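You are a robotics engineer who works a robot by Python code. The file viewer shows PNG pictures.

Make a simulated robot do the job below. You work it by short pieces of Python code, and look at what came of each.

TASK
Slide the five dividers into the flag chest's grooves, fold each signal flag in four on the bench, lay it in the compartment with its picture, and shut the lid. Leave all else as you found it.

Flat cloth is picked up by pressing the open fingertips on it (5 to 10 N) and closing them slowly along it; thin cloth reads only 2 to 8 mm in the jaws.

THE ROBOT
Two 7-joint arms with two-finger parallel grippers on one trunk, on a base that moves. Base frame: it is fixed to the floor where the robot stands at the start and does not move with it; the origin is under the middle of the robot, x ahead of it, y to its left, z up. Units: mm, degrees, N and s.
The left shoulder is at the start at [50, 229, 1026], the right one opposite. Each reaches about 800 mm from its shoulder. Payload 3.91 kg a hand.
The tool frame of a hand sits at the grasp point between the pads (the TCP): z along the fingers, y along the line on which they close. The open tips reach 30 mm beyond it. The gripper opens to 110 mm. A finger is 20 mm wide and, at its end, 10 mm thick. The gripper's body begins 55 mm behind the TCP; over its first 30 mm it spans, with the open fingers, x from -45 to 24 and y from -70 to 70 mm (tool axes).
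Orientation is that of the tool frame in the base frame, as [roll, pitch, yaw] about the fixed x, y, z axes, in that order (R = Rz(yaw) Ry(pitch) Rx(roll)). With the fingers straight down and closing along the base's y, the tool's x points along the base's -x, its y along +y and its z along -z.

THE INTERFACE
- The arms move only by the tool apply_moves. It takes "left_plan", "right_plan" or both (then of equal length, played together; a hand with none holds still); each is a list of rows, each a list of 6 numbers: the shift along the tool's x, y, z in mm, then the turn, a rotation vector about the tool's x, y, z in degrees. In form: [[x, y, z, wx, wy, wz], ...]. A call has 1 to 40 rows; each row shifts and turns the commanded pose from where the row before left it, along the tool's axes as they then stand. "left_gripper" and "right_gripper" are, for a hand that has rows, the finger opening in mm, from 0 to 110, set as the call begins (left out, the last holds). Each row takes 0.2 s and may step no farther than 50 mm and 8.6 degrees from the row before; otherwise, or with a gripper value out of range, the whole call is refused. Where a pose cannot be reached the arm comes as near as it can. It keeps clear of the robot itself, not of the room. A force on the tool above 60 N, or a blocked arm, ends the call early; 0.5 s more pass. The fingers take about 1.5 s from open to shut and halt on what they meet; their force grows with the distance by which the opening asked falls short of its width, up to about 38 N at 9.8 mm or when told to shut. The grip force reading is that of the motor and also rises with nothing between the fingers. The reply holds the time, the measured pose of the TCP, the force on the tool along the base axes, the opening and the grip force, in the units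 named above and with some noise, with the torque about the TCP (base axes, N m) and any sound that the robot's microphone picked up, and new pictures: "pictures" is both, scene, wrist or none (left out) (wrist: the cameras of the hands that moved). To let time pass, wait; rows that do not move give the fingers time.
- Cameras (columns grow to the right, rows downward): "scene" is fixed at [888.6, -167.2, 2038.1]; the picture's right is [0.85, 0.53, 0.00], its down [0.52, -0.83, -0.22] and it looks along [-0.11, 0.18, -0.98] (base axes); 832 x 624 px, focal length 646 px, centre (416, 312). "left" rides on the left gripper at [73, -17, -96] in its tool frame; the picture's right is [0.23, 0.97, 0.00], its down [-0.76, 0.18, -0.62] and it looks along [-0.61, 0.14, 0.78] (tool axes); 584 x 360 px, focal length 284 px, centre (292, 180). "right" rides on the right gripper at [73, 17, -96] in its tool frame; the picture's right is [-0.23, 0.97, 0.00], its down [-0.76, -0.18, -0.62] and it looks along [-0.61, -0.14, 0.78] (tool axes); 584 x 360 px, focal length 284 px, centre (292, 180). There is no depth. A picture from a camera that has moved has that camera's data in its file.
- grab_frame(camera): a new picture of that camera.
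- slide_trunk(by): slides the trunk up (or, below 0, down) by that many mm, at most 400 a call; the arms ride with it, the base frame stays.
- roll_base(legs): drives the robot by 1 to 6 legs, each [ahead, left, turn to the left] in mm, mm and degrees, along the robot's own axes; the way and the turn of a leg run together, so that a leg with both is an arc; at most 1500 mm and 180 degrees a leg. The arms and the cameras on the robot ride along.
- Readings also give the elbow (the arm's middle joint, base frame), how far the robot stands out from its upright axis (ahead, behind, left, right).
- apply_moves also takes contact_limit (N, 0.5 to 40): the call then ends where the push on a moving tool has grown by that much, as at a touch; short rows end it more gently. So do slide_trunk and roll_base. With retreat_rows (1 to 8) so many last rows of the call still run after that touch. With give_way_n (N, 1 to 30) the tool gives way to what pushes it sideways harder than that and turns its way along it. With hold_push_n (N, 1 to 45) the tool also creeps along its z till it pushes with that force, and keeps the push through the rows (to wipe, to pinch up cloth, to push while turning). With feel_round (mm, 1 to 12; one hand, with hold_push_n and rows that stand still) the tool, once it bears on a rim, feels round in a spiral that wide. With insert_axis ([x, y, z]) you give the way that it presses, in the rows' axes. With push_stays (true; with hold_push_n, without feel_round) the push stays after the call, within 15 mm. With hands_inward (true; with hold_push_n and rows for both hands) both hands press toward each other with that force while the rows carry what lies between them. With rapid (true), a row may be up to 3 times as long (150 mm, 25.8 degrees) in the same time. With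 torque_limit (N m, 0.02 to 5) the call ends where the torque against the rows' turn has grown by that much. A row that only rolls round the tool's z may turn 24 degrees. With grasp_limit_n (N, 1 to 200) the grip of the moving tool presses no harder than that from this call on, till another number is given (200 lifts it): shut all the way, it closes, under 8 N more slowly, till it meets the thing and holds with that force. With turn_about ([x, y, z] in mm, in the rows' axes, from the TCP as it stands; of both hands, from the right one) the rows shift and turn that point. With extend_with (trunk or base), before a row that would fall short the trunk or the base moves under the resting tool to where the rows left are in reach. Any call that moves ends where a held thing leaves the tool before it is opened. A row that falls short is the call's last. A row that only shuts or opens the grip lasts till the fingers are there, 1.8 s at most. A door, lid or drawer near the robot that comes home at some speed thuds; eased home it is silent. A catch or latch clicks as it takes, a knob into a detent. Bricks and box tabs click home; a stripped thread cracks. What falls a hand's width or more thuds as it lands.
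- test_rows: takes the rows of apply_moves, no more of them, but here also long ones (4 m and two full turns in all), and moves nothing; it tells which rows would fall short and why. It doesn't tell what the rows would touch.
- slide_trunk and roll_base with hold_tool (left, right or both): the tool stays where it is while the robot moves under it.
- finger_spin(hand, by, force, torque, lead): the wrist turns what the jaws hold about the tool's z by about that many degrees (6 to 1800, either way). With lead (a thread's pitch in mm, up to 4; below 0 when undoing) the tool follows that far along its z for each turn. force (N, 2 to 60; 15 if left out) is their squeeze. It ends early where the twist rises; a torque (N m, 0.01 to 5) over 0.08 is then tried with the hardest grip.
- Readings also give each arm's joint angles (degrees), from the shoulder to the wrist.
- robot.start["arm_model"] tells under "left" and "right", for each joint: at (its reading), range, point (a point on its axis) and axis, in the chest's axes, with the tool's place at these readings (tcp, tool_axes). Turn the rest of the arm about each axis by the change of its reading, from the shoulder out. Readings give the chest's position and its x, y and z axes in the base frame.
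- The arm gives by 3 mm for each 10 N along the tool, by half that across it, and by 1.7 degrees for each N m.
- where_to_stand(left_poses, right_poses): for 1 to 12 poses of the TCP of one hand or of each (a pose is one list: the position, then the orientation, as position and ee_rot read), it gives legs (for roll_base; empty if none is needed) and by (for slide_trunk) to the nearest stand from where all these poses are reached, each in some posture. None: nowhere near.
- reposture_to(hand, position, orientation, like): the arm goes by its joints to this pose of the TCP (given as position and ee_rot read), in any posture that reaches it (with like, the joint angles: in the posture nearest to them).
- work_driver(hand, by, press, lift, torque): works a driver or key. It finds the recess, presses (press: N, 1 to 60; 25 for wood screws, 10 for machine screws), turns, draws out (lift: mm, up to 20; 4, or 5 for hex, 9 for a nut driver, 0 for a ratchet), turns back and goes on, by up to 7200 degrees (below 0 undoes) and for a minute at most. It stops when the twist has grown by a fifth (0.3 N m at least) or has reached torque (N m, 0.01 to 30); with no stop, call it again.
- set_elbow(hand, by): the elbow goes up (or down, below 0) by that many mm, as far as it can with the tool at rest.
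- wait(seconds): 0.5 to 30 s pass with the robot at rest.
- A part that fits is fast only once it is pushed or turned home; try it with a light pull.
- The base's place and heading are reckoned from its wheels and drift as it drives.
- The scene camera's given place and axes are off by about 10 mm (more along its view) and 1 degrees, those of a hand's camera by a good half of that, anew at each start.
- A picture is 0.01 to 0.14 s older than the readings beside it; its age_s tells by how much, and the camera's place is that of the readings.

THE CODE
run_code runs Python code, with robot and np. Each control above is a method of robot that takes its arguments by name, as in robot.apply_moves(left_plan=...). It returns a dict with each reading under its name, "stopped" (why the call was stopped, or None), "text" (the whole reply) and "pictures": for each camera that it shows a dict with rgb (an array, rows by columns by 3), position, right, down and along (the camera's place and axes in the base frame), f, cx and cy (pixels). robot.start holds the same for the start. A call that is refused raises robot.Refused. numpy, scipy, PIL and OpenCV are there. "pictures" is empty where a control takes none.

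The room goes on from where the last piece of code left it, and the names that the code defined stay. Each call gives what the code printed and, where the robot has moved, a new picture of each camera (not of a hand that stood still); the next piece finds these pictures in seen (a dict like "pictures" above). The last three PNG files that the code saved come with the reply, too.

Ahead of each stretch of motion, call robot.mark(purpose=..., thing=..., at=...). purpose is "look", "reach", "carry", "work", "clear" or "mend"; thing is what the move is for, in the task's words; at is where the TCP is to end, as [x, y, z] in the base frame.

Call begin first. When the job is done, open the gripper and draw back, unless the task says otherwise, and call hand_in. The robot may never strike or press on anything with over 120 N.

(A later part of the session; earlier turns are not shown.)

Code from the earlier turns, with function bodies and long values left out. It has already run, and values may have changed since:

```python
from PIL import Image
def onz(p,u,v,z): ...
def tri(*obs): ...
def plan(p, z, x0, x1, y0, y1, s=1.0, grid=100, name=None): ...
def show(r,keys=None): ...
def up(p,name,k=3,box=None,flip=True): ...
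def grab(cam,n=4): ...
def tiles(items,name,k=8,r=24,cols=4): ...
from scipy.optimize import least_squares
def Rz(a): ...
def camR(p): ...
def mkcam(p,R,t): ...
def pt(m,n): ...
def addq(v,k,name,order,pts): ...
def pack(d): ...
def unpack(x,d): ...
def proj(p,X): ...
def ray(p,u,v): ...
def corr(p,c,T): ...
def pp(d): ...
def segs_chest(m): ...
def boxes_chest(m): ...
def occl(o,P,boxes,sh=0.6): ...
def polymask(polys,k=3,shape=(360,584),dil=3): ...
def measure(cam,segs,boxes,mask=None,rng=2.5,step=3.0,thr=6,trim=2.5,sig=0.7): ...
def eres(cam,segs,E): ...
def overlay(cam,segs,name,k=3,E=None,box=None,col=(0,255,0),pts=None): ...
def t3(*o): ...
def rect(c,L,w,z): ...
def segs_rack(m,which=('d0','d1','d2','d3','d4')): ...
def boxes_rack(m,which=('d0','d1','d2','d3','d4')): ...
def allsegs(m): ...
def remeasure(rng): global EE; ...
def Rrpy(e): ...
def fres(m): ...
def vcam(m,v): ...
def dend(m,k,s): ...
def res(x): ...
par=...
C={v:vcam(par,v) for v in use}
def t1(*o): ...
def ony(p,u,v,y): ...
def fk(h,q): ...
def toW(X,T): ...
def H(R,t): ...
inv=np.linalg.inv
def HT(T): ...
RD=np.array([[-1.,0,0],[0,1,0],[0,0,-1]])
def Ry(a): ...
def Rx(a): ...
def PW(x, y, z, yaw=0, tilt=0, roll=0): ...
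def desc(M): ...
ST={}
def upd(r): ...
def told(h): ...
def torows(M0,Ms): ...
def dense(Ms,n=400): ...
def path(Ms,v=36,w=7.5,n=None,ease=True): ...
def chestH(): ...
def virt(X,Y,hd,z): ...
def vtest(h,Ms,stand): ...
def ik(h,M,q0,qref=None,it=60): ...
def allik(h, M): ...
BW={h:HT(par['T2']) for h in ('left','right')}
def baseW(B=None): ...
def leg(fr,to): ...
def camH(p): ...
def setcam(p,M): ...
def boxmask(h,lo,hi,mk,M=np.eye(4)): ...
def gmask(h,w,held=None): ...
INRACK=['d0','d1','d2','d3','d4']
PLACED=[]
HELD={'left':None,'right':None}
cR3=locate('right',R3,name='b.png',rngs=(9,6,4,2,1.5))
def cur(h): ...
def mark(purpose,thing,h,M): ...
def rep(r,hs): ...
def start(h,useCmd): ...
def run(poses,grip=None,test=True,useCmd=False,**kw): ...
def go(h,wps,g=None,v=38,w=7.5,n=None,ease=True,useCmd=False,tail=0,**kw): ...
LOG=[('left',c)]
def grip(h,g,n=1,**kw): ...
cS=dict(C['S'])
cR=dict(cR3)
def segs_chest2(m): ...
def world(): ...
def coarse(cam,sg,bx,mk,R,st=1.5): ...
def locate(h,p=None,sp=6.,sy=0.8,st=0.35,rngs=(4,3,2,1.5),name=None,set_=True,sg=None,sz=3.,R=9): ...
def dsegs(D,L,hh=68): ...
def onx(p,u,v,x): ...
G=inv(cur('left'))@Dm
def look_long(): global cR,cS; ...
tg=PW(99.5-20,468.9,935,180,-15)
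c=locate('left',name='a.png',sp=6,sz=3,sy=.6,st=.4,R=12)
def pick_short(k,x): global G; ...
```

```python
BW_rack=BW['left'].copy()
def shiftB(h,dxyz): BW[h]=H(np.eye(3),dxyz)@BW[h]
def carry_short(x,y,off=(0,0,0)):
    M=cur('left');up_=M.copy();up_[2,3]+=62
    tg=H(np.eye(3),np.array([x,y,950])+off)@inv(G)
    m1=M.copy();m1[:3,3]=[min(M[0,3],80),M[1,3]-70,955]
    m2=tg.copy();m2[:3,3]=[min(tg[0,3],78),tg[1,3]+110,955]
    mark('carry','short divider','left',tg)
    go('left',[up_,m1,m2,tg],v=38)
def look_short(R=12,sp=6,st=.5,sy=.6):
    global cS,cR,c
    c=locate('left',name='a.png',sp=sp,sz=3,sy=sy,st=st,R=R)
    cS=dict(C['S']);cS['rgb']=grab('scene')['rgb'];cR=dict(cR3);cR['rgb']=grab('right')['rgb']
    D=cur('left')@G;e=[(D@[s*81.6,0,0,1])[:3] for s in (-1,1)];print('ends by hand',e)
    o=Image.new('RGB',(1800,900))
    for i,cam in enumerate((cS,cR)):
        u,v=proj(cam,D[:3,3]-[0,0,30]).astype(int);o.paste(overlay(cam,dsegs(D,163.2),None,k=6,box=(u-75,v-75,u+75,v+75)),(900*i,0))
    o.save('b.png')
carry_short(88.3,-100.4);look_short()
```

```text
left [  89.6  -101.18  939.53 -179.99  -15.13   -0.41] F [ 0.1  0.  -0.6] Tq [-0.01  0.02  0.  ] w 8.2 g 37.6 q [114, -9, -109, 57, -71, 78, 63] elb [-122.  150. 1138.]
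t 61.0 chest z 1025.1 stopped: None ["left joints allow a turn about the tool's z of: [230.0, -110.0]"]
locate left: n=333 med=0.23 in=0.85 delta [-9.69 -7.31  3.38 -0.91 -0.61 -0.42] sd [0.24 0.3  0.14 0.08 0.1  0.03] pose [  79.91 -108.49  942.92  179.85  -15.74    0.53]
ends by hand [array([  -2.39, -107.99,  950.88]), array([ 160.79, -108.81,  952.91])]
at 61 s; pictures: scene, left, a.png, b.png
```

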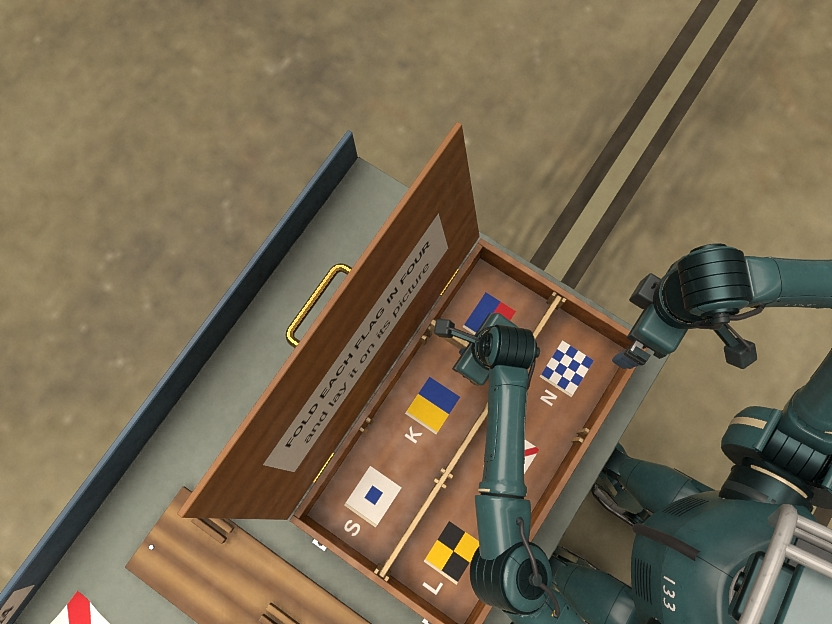

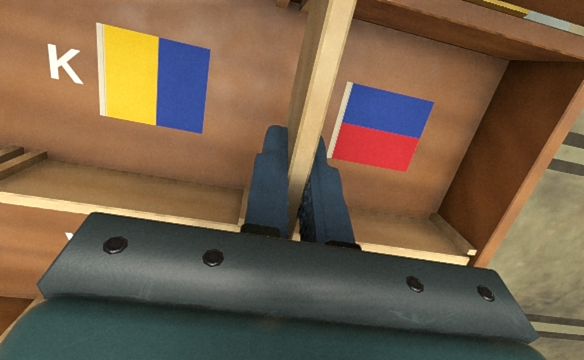

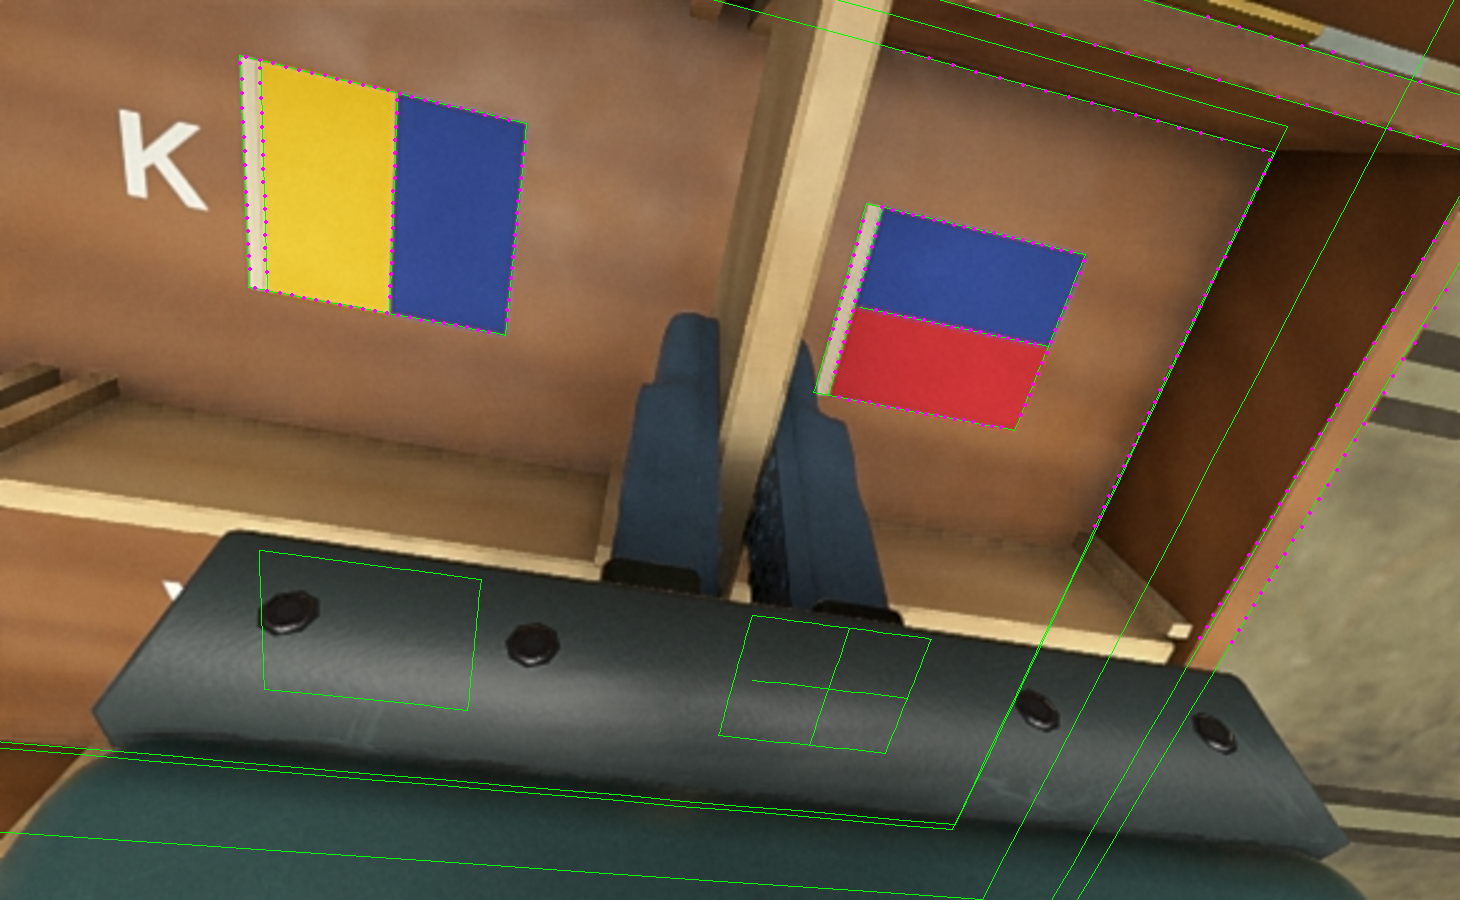

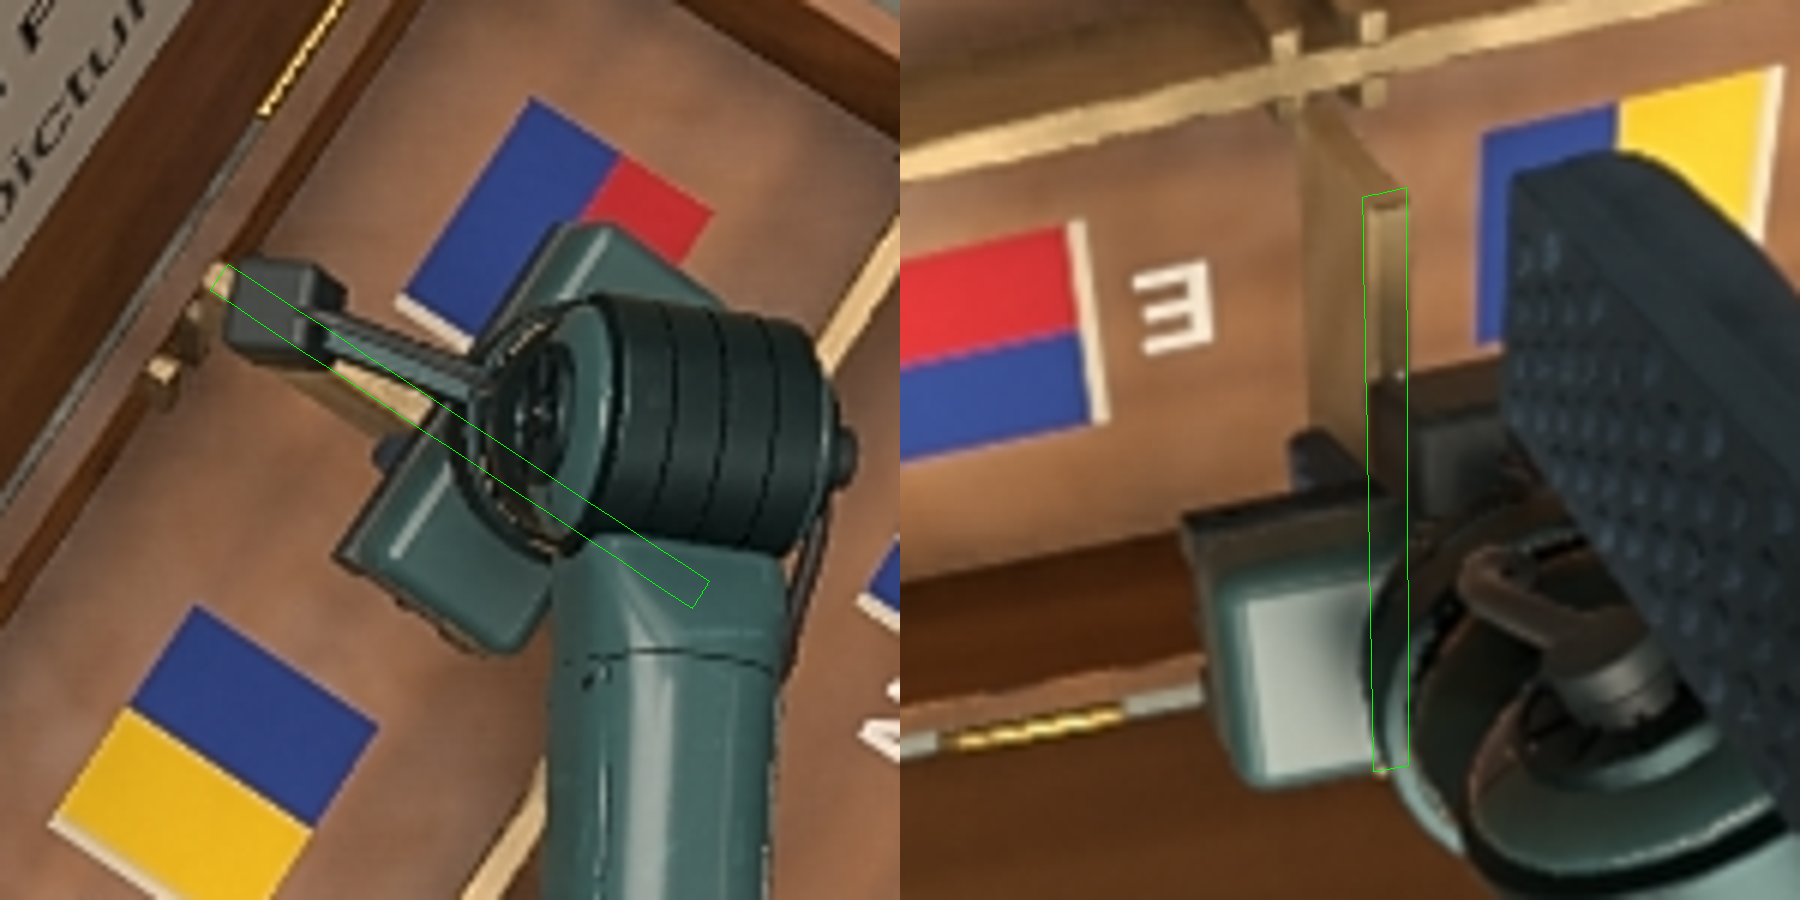

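```python
def zoom_ends(cams=None,k=20,r=15):
    D=cur('left')@G;o=Image.new('RGB',(2*r*k*3,2*r*k));i=0
    for cam,s in cams:
        u,v=proj(cam,(D@[s*81.6,0,0,1])[:3]).astype(int);print('tile',i,'origin',u-r,v-r)
        o.paste(overlay(cam,dsegs(D,163.2),None,k=k,box=(u-r,v-r,u+r,v+r)),(2*r*k*i,0));i+=1
    o.save('b.png')
zoom_ends([(cS,1),(cR,-1),(cR,1)])
```

```text
tile 0 origin 418 307
tile 1 origin 379 80
tile 2 origin 380 176
at 61 s; pictures: b.png
```

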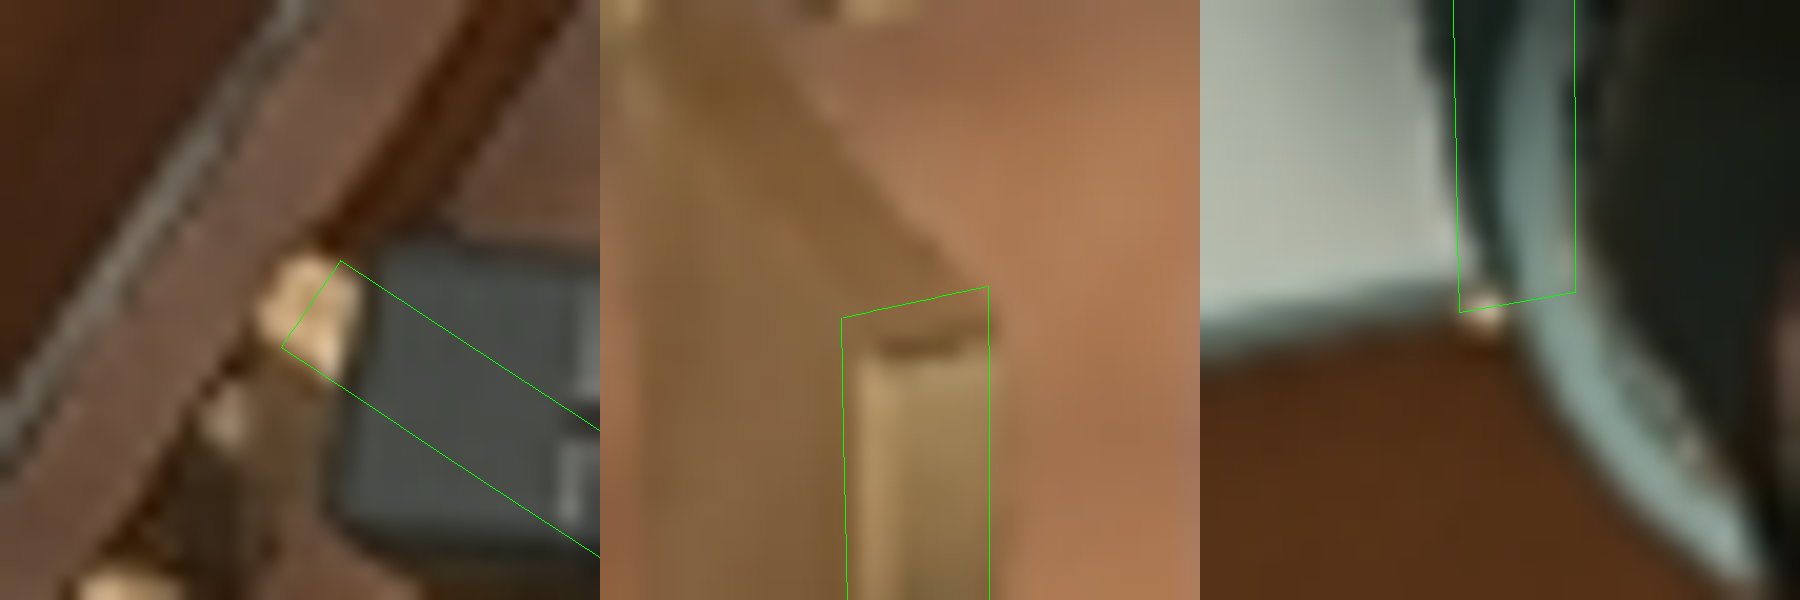

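```python
def fixG(dx,dy,dz=0):
    global G
    G=inv(cur('left'))@H(np.eye(3),[dx,dy,dz])@cur('left')@G
def insert_short(x,y):
    a=H(np.eye(3),[x,y,945])@inv(G);b=H(np.eye(3),[x,y,865])@inv(G)
    mark('work','short divider','left',b)
    Ms=path([cur('left'),a],5,2,ease=False)+path([a,b],5,ease=False)
    r=run({'left':Ms},contact_limit=7)
    D=cur('left')@G;print('top centre',D[:3,3]);return D[2,3]
fixG(2.9,0.3)
z=insert_short(88.1,-100.3)
```

```text
left [  85.91 -101.13  862.22 -179.85  -15.64    0.34] F [ 0.1 -0.2  1.3] Tq [ 0.02 -0.11  0.  ] w 8.2 g 37.9 q [107, -8, -113, 61, -76, 71, 66] elb [-118.  154. 1099.]
t 65.8 chest z 1025.0 stopped: stopped in row 20 (left hand): the force on the tool changed by as much as was asked; the commanded pose now lies on the row's line, as far along as the tool got ["left joints allow a turn about the tool's z of: [230.0, -110.0]", "stopped in row 20 (left hand): the force on the tool changed by as much as was asked; the commanded pose now lies on the row's line, as far along as the tool got"]
top centre [  88.11 -100.76  871.19]
at 66 s; pictures: scene, left
```

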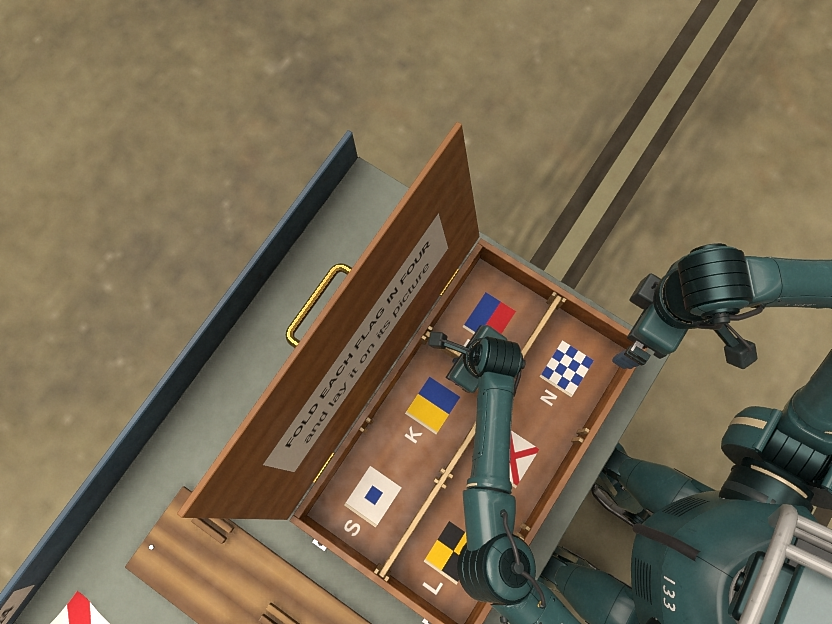

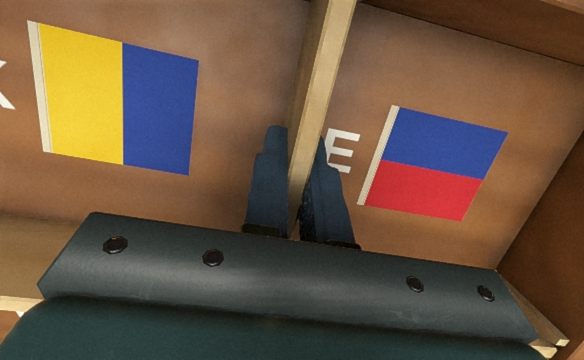

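```python
BW_chest=BW['left'].copy();G_prev=G.copy()
def release_and_next(k,x,placed):
    M=cur('left');mark('clear','short divider','left',M[:3,3]+[0,0,70])
    grip('left',36);HELD['left']=None;PLACED.append((np.array([*placed,0]),163))
    BW['left']=BW_rack.copy();M=cur('left');u=M.copy();u[:3,3]+=[-6,0,62]
    tg=PW(x-18,par[k][1],935,180,-15);m1=PW(min(M[0,3]-10,x-18) if x>0 else (M[0,3]+x-18)/2,M[1,3]+90,950,180,-15)
    mark('reach','short divider','left',tg)
    go('left',[u,m1,tg],v=44)
    return locate('left',name='a.png',sp=5,sz=3,sy=.6,st=.4,R=9)
c=release_and_next('d4',99.2,(88,-100.4))
```

```text
left [  86.06 -100.62  861.51 -179.96  -14.94    0.24] F [0.3 0.1 0.1] Tq [-0.01  0.04 -0.  ] w 36.0 g 0.1 q [107, -8, -113, 60, -76, 71, 66] elb [-117.  152. 1098.]
t 66.5 chest z 1025.1 stopped: None ["left joints allow a turn about the tool's z of: [230.0, -110.0]"]
left [  80.26  534.53  935.23 -179.98  -14.83    0.19] F [ 0.1 -0.1 -0.2] Tq [0.01 0.   0.  ] w 36.0 g 0.0 q [119, 64, -117, 61, -77, 80, -6] elb [-264.  487. 1089.]
t 70.5 chest z 1025.0 stopped: None ["left joints allow a turn about the tool's z of: [160.0, -180.0]"]
locate left: n=199 med=0.31 in=0.63 delta [ 1.55  0.85  1.61  0.35  0.35 -0.25] sd [0.65 0.09 0.62 0.11 0.1  0.07] pose [ 81.81 535.38 936.83 179.68 -14.48  -0.17]
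at 71 s; pictures: scene, left, a.png
```

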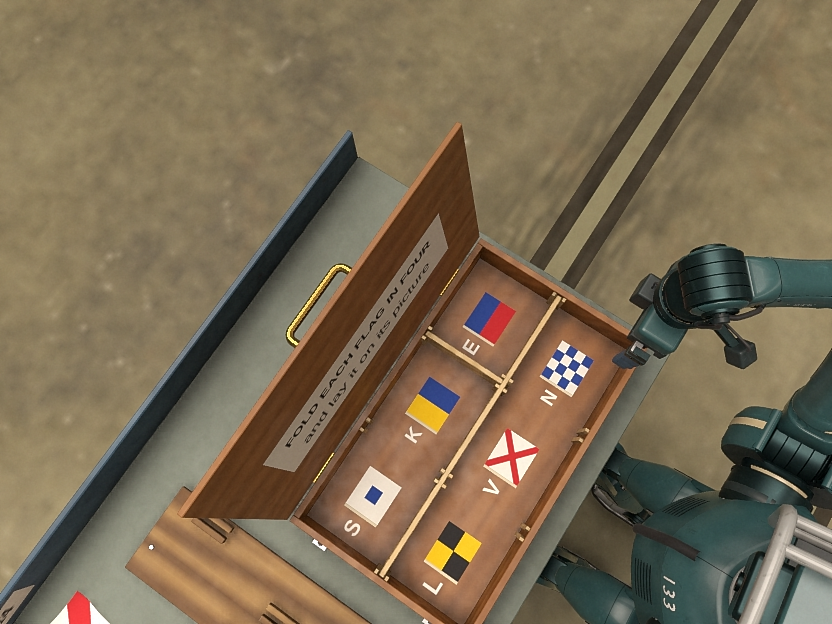

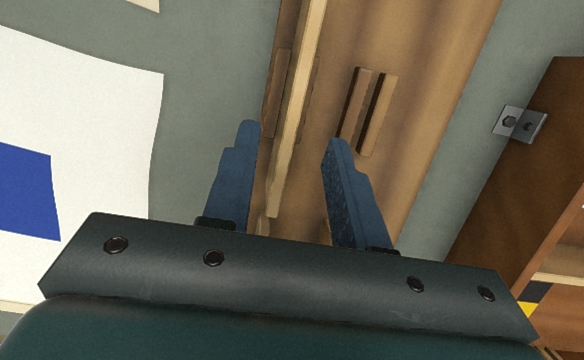

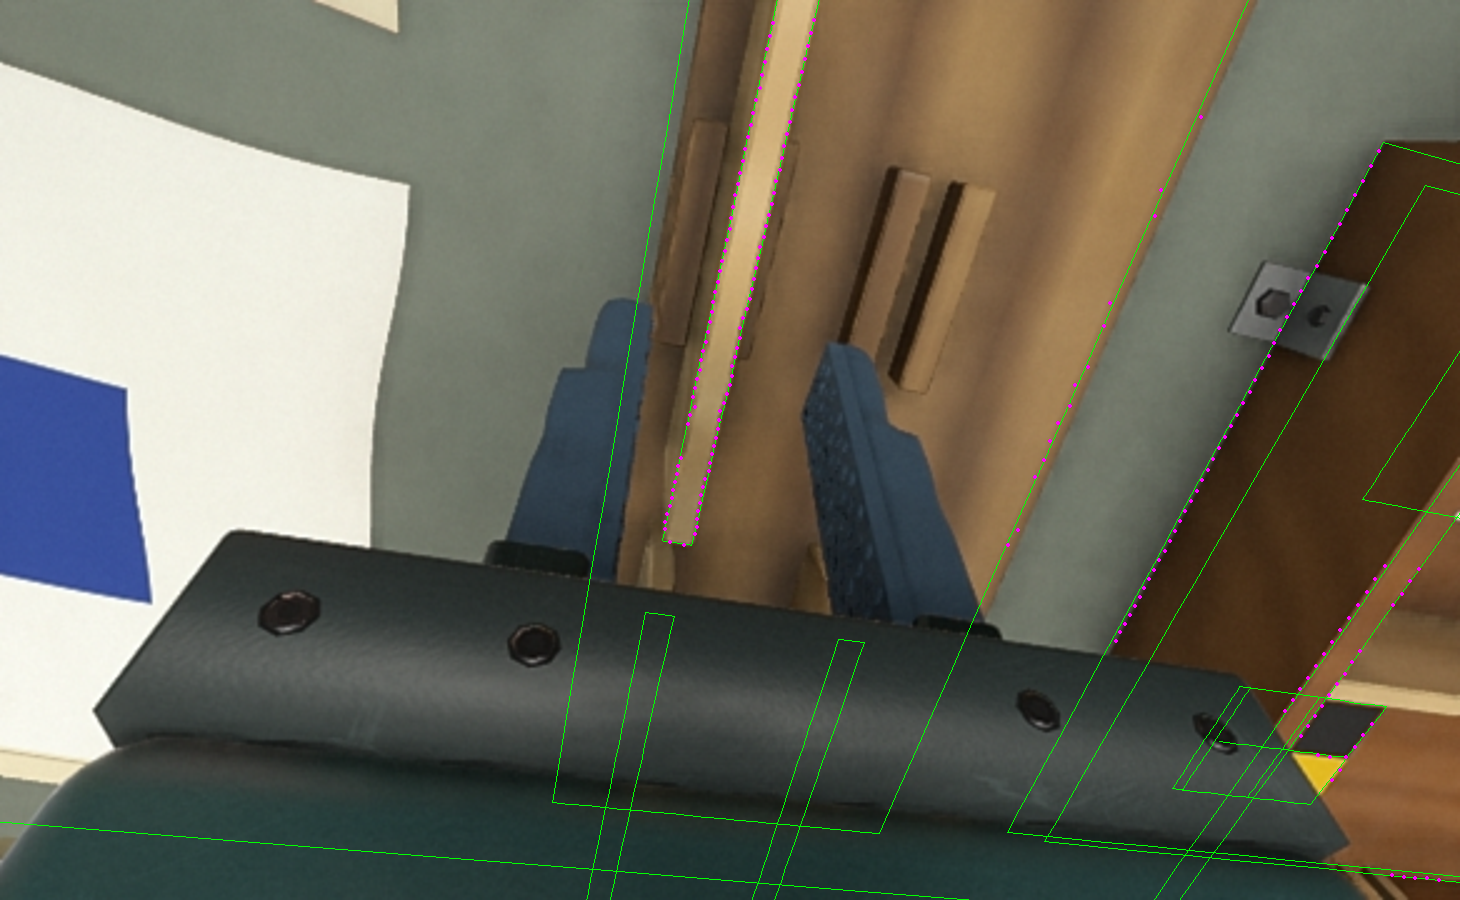

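```python
BW_rack=BW['left'].copy()
pick_short('d4',99.4)
fixG(2.0,0)
Mw=cur('left');BW['left']=BW_chest.copy()
carry_short(88.1,100.4,off=(-1,0,0));look_short(R=9);zoom_ends([(cS,1),(cS,-1),(cR,-1)])
```

```text
left [100.52 533.86 860.74 179.77 -15.18  -0.17] F [0.3 0.  0.4] Tq [-0.    0.04  0.  ] w 36.0 g 0.1 q [108, 62, -117, 59, -75, 70, -6] elb [-246.  485. 1067.]
t 72.0 chest z 1025.0 stopped: None ["left joints allow a turn about the tool's z of: [160.0, -180.0]"]
locate left: n=101 med=0.12 in=0.94 delta [ 0.   -0.43 -0.86  0.1  -0.08 -0.06] sd [1.   0.12 0.51 0.1  0.14 0.08] pose [100.52 533.42 859.88 179.69 -15.27  -0.28]
left [100.04 534.17 859.89 179.69 -15.27  -0.28] F [ 0.3  0.  -0. ] Tq [-0.01  0.02 -0.01] w 8.2 g 38.3 q [108, 62, -117, 59, -75, 70, -6] elb [-246.  484. 1064.]
t 72.7 chest z 1025.0 stopped: None ["left joints allow a turn about the tool's z of: [160.0, -180.0]"]
board [[  1.     0.     0.    98.91]
 [ -0.     1.    -0.01 534.14]
 [ -0.     0.01   1.   868.6 ]
 [  0.     0.     0.     1.  ]]
left [  87.32  100.03  940.83 -179.85  -15.54   -0.16] F [ 0.3  0.  -0.4] Tq [-0.02  0.05 -0.  ] w 8.2 g 38.1 q [118, 25, -113, 86, -77, 75, 57] elb [-153.  331. 1147.]
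t 76.2 chest z 1026.2 stopped: None ["left joints allow a turn about the tool's z of: [230.0, -130.0]"]
locate left: n=267 med=0.23 in=0.84 delta [ 2.47  1.99  3.02  0.42 -0.26 -0.05] sd [0.18 0.32 0.16 0.08 0.08 0.03] pose [ 89.78 102.01 943.84 179.98 -15.8   -0.59]
ends by hand [array([  8.98, 101.74, 951.8 ]), array([172.17, 102.13, 953.32])]
tile 0 origin 343 406
tile 1 origin 425 462
tile 2 origin 559 50
at 76 s; pictures: scene, left, a.png, b.png
```

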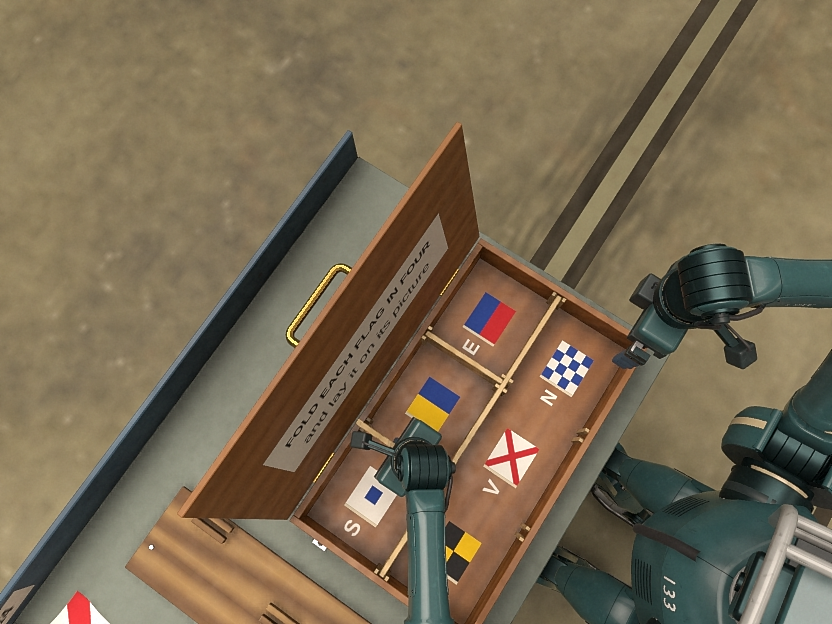

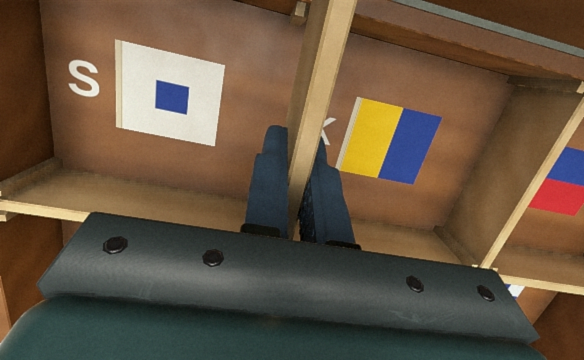

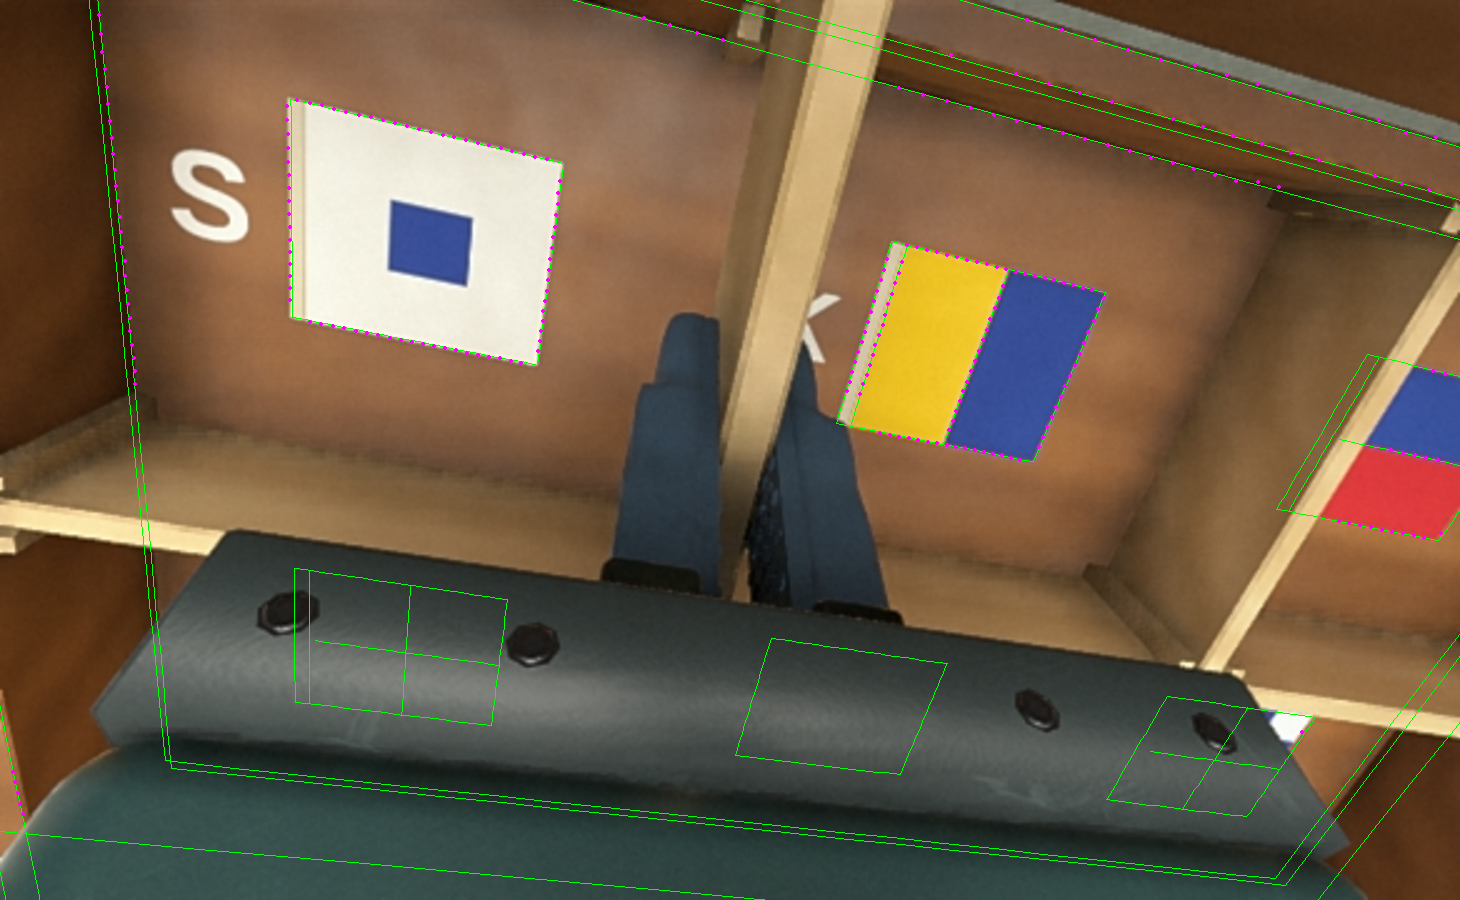

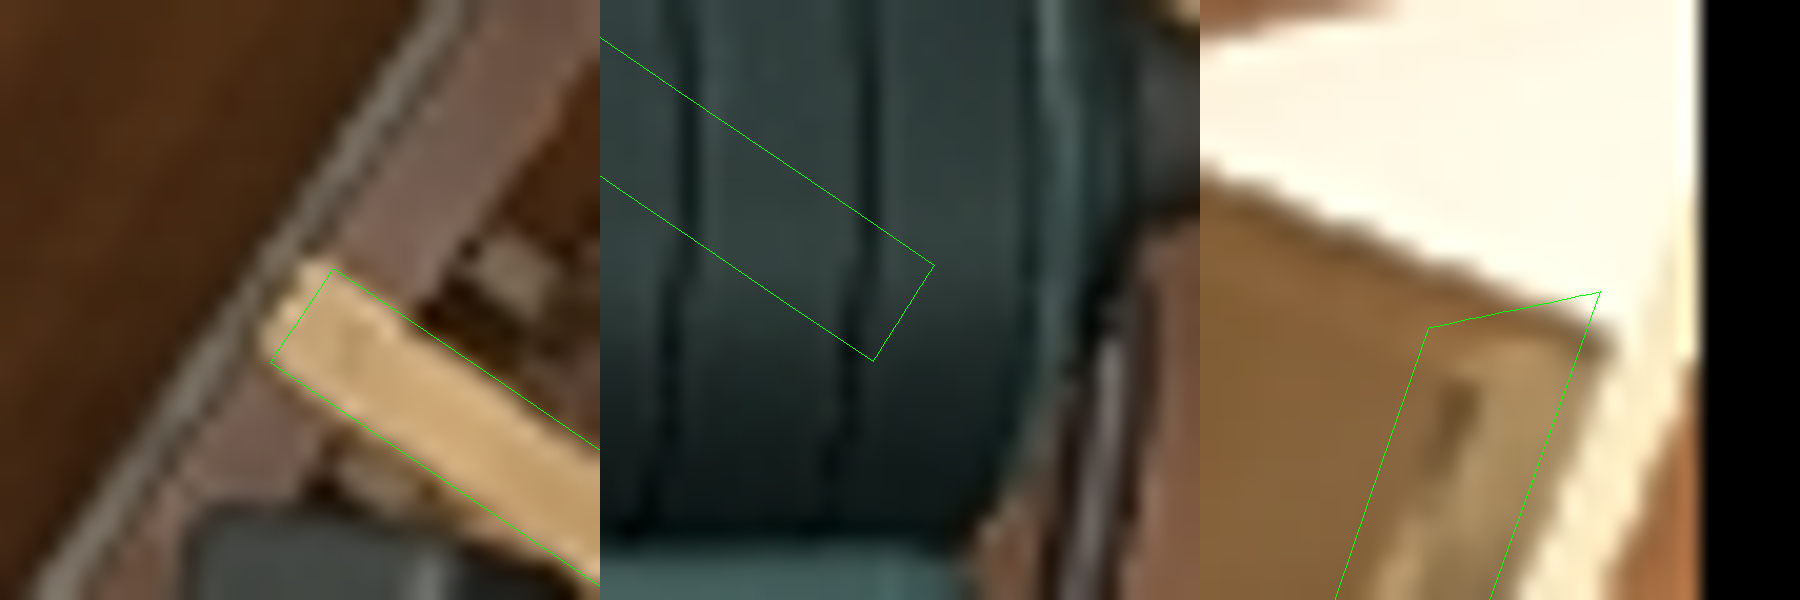

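```python
fixG(1.9,0.2)
z=insert_short(88.1,100.5)
if z<874:
    BW_chest2=BW['left'].copy()
    c=release_and_next('d1',-90.8,(88,100.4))
```

```text
left [  86.5    99.85  862.28 -179.92  -15.6    -0.09] F [0.3 0.5 1.7] Tq [ 0.03 -0.15  0.01] w 8.2 g 37.8 q [112, 26, -117, 90, -83, 66, 62] elb [-139.  333. 1120.]
t 80.8 chest z 1024.7 stopped: stopped in row 19 (left hand): the force on the tool changed by as much as was asked; the commanded pose now lies on the row's line, as far along as the tool got ["left joints allow a turn about the tool's z of: [230.0, -110.0]", "stopped in row 19 (left hand): the force on the tool changed by as much as was asked; the commanded pose now lies on the row's line, as far along as the tool got"]
top centre [ 89.23 100.04 870.98]
left [  85.75   99.46  861.46 -179.82  -15.2     0.21] F [0.2 0.1 0.1] Tq [-0.01  0.03 -0.01] w 36.0 g 0.0 q [112, 26, -117, 90, -82, 66, 62] elb [-139.  333. 1119.]
t 81.5 chest z 1024.7 stopped: None ["left joints allow a turn about the tool's z of: [230.0, -110.0]"]
left [-107.85  469.53  935.59  179.97  -14.89    0.03] F [0.3 0.1 0.1] Tq [-0.01  0.03  0.  ] w 36.0 g 0.1 q [140, 101, -115, 115, -91, 101, 15] elb [-421.  528.  990.]
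t 84.6 chest z 1026.1 stopped: None ["left joints allow a turn about the tool's z of: [180.0, -150.0]"]
locate left: n=367 med=0.31 in=0.63 delta [-4.27  1.82  1.14 -0.07  0.03  0.76] sd [0.43 0.11 0.19 0.05 0.13 0.06] pose [-112.12  471.35  936.72 -179.24  -14.86    0.1 ]
at 85 s; pictures: scene, left, a.png
```

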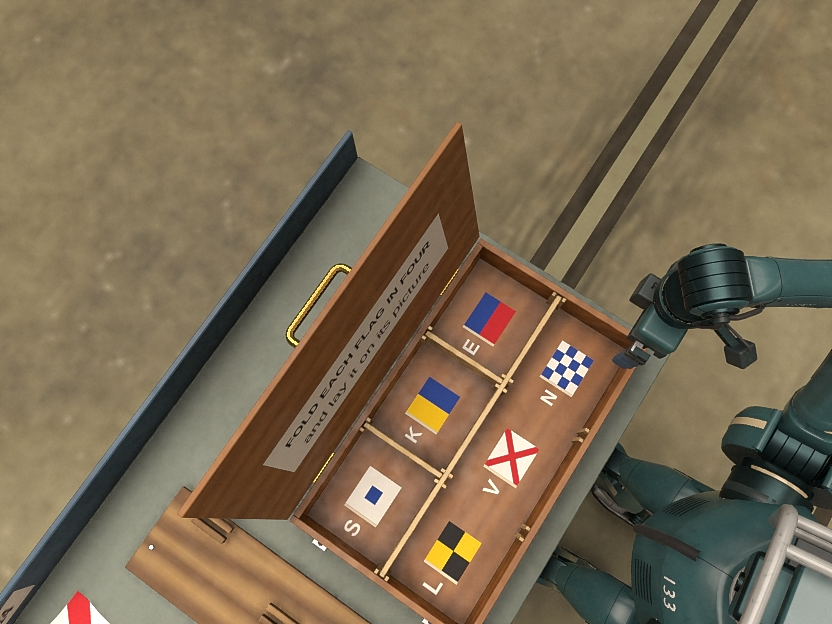

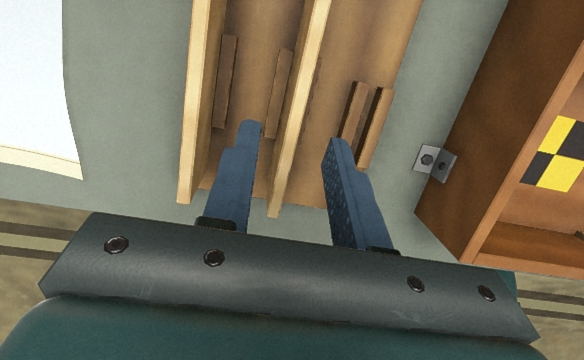

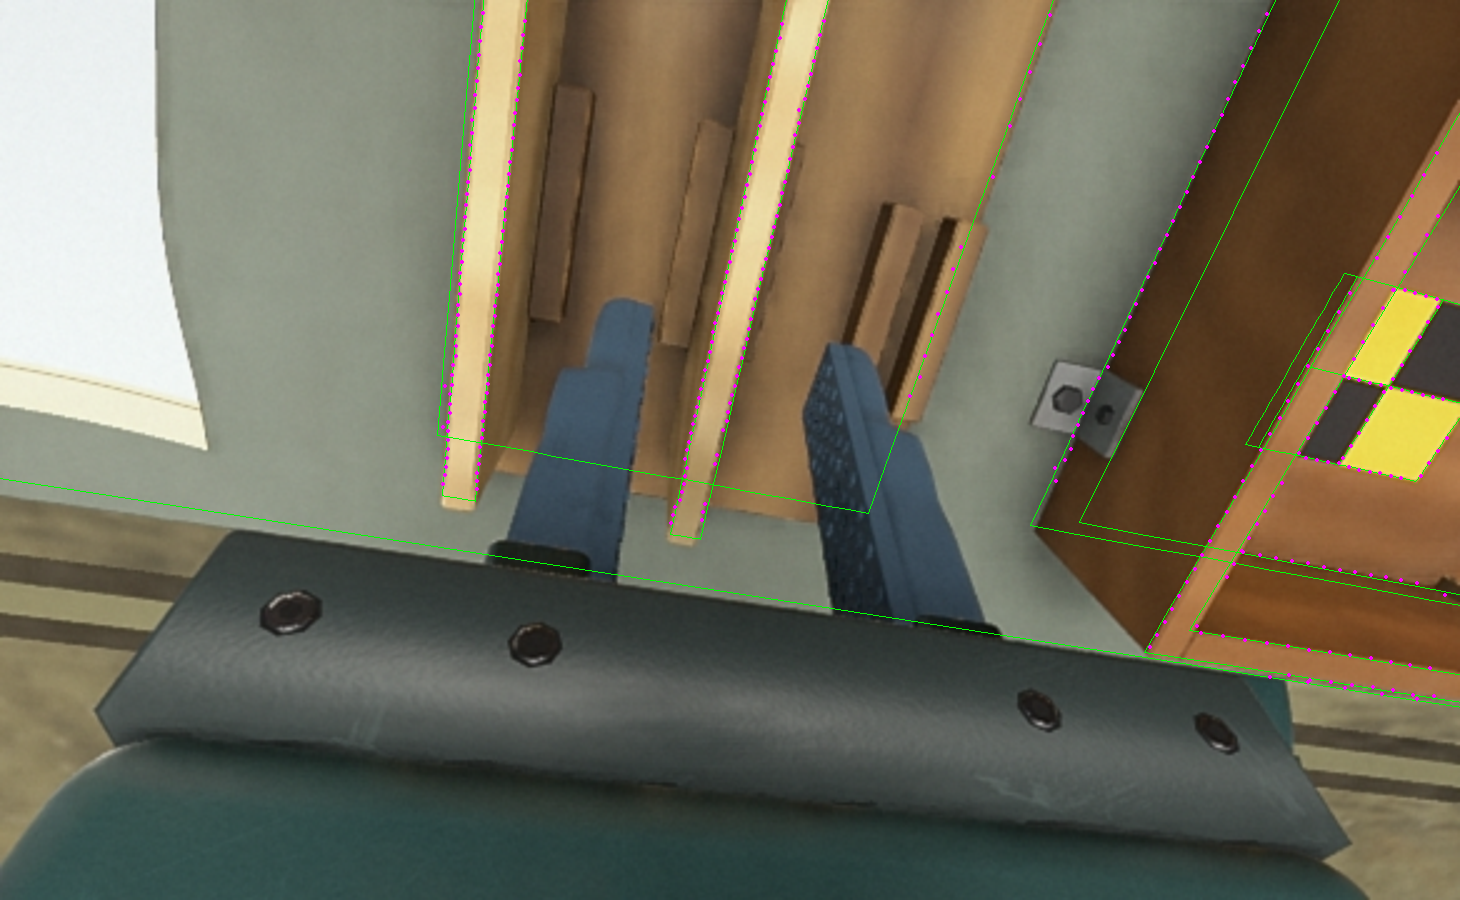

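```python
BW['left']=BW_rack.copy()
sg=np.concatenate([segs_chest2(par),segs_rack(par,[])[-2:]])
c=locate('left',c,sg=sg,name='a.png',sp=5,sz=2,sy=.6,st=.3,R=9)
def fit_div(c,k):
    d=par[k].copy();mk=gmask('left',ST['left_gripper_width'])
    f=lambda d:np.array(rect(d,163.1,9.17,par['zd']))
    for rng in (7,4,2,1.5):
        E=measure(c,f(d),[],mk,rng=rng,thr=7,step=2,trim=1.5)
        d0=d.copy();d=least_squares(lambda d:np.r_[eres(c,f(d),E)/.3,(d-d0)/10],d,loss='soft_l1').x
    print(k,par[k],'->',d,'end pts',int((E[:,0]==0).sum()),np.median(np.abs(eres(c,f(d),E))));return d
print(onz(c,681/2.5,544/2.5,868),onz(c,457/2.5,509/2.5,868))
for k in ('d1','d2'): fit_div(c,k)
```

```text
locate left: n=177 med=0.22 in=0.72 delta [ 0.8   4.76  3.74 -0.01  0.01 -0.22] sd [0.63 0.35 0.45 0.08 0.13 0.08] pose [-107.05  474.29  939.33  179.75  -14.87    0.04]
[-172.01  471.13  868.  ] [-171.65  538.61  868.  ]
d1 [-90.82 468.04   1.01] -> [-90.17 470.61  -0.48] end pts 3 0.13800529735029968
d2 [-90.73 533.98   0.3 ] -> [-89.76 537.28  -0.65] end pts 3 0.15710173745208922
at 85 s; pictures: a.png
```

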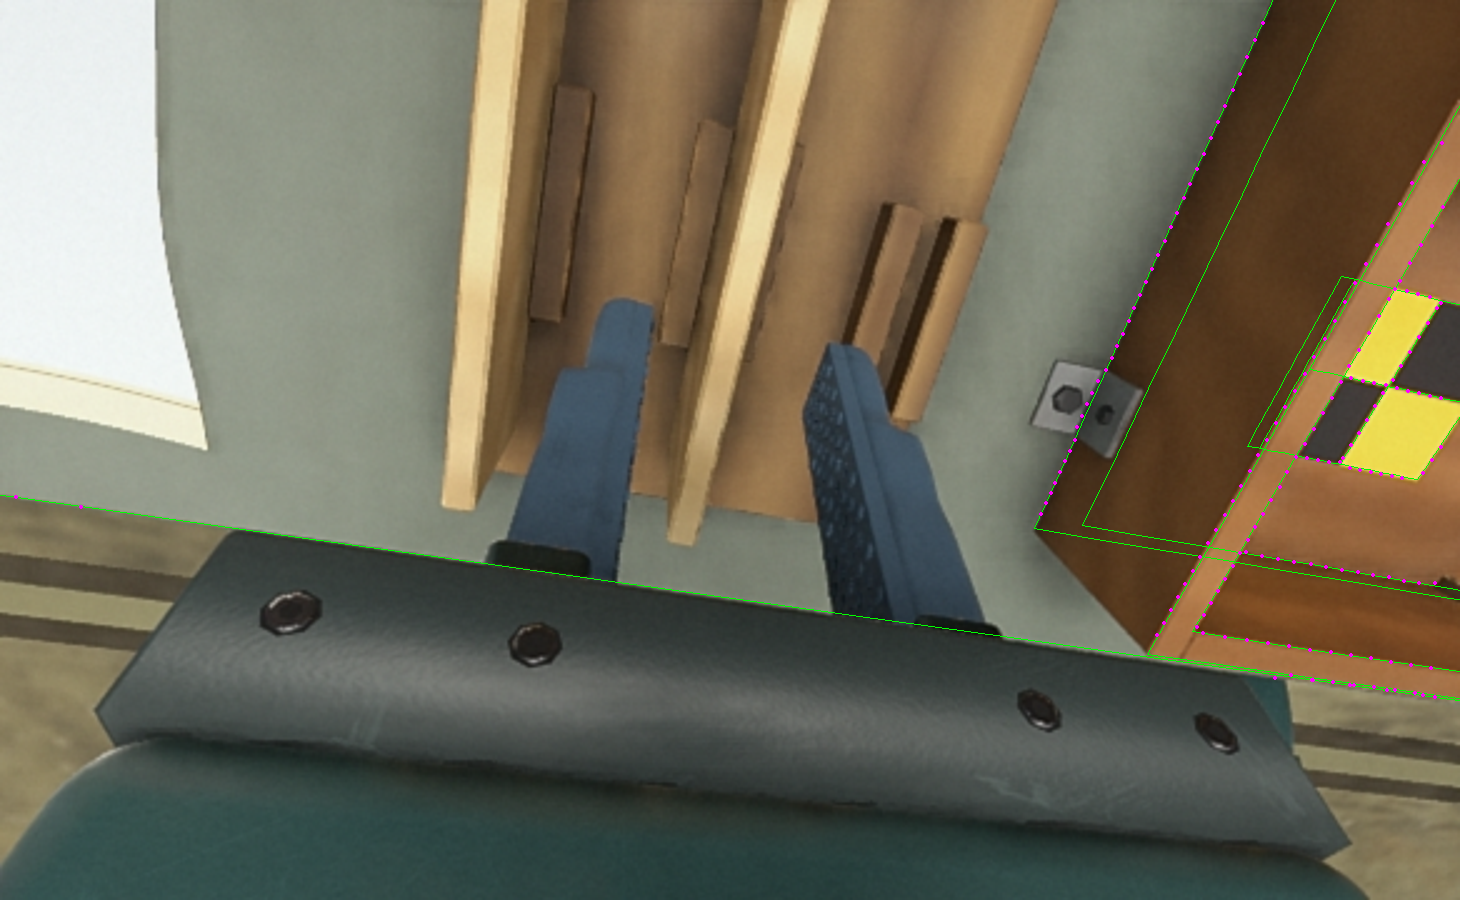

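```python
par['d1']=np.array([-90.2,470.6,-0.45]);par['d2']=np.array([-89.8,537.0,-0.55]);BW_rack=BW['left'].copy()
pick_short('d1',-90.2)
fixG(3.0,0)
BW['left']=BW_chest.copy()
carry_short(-87.0,-100.4);look_short(R=9);zoom_ends([(cS,1),(cS,-1),(cR,-1)])
```

```text
left [-89.88 469.93 861.6  179.96 -14.77   0.04] F [0.1 0.  0.1] Tq [0.01 0.01 0.  ] w 36.0 g 0.1 q [133, 102, -124, 116, -97, 86, 16] elb [-427.  533.  991.]
t 86.0 chest z 1025.3 stopped: None ["left joints allow a turn about the tool's z of: [180.0, -150.0]"]
locate left: n=184 med=0.17 in=0.89 delta [-0.01 -0.58 -2.49 -0.04 -0.19 -0.08] sd [0.63 0.04 0.07 0.03 0.08 0.06] pose [-89.89 469.36 859.12 179.88 -14.97   0.08]
left [-89.68 470.19 858.83 179.38 -14.96  -0.12] F [0.2 2.4 0.3] Tq [0.15 0.04 0.04] w 8.2 g 38.0 q [133, 102, -124, 116, -97, 86, 15] elb [-427.  533.  988.]
t 86.9 chest z 1025.3 stopped: None ["left joints allow a turn about the tool's z of: [180.0, -150.0]"]
board [[  1.     0.01   0.   -89.99]
 [ -0.01   1.    -0.   470.17]
 [ -0.     0.     1.   868.3 ]
 [  0.     0.     0.     1.  ]]
left [ -88.56 -102.17  941.68 -179.55  -15.14    0.24] F [ 0.2  0.  -0.8] Tq [-0.    0.03 -0.01] w 8.2 g 37.7 q [125, -1, -103, 98, -70, 75, 94] elb [-157.  190. 1194.]
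t 91.1 chest z 1026.2 stopped: None ["left joints allow a turn about the tool's z of: [270.0, -100.0]"]
locate left: n=299 med=0.24 in=0.76 delta [-0.83  1.06  3.3  -0.25  0.43 -0.08] sd [0.3  0.28 0.15 0.08 0.12 0.04] pose [ -89.39 -101.11  944.98 -179.57  -14.71    0.49]
ends by hand [array([-168.26, -101.41,  954.82]), array([  -5.06, -100.55,  954.07])]
tile 0 origin 498 364
tile 1 origin 582 418
tile 2 origin 385 -91
at 91 s; pictures: scene, left, a.png, b.png
```

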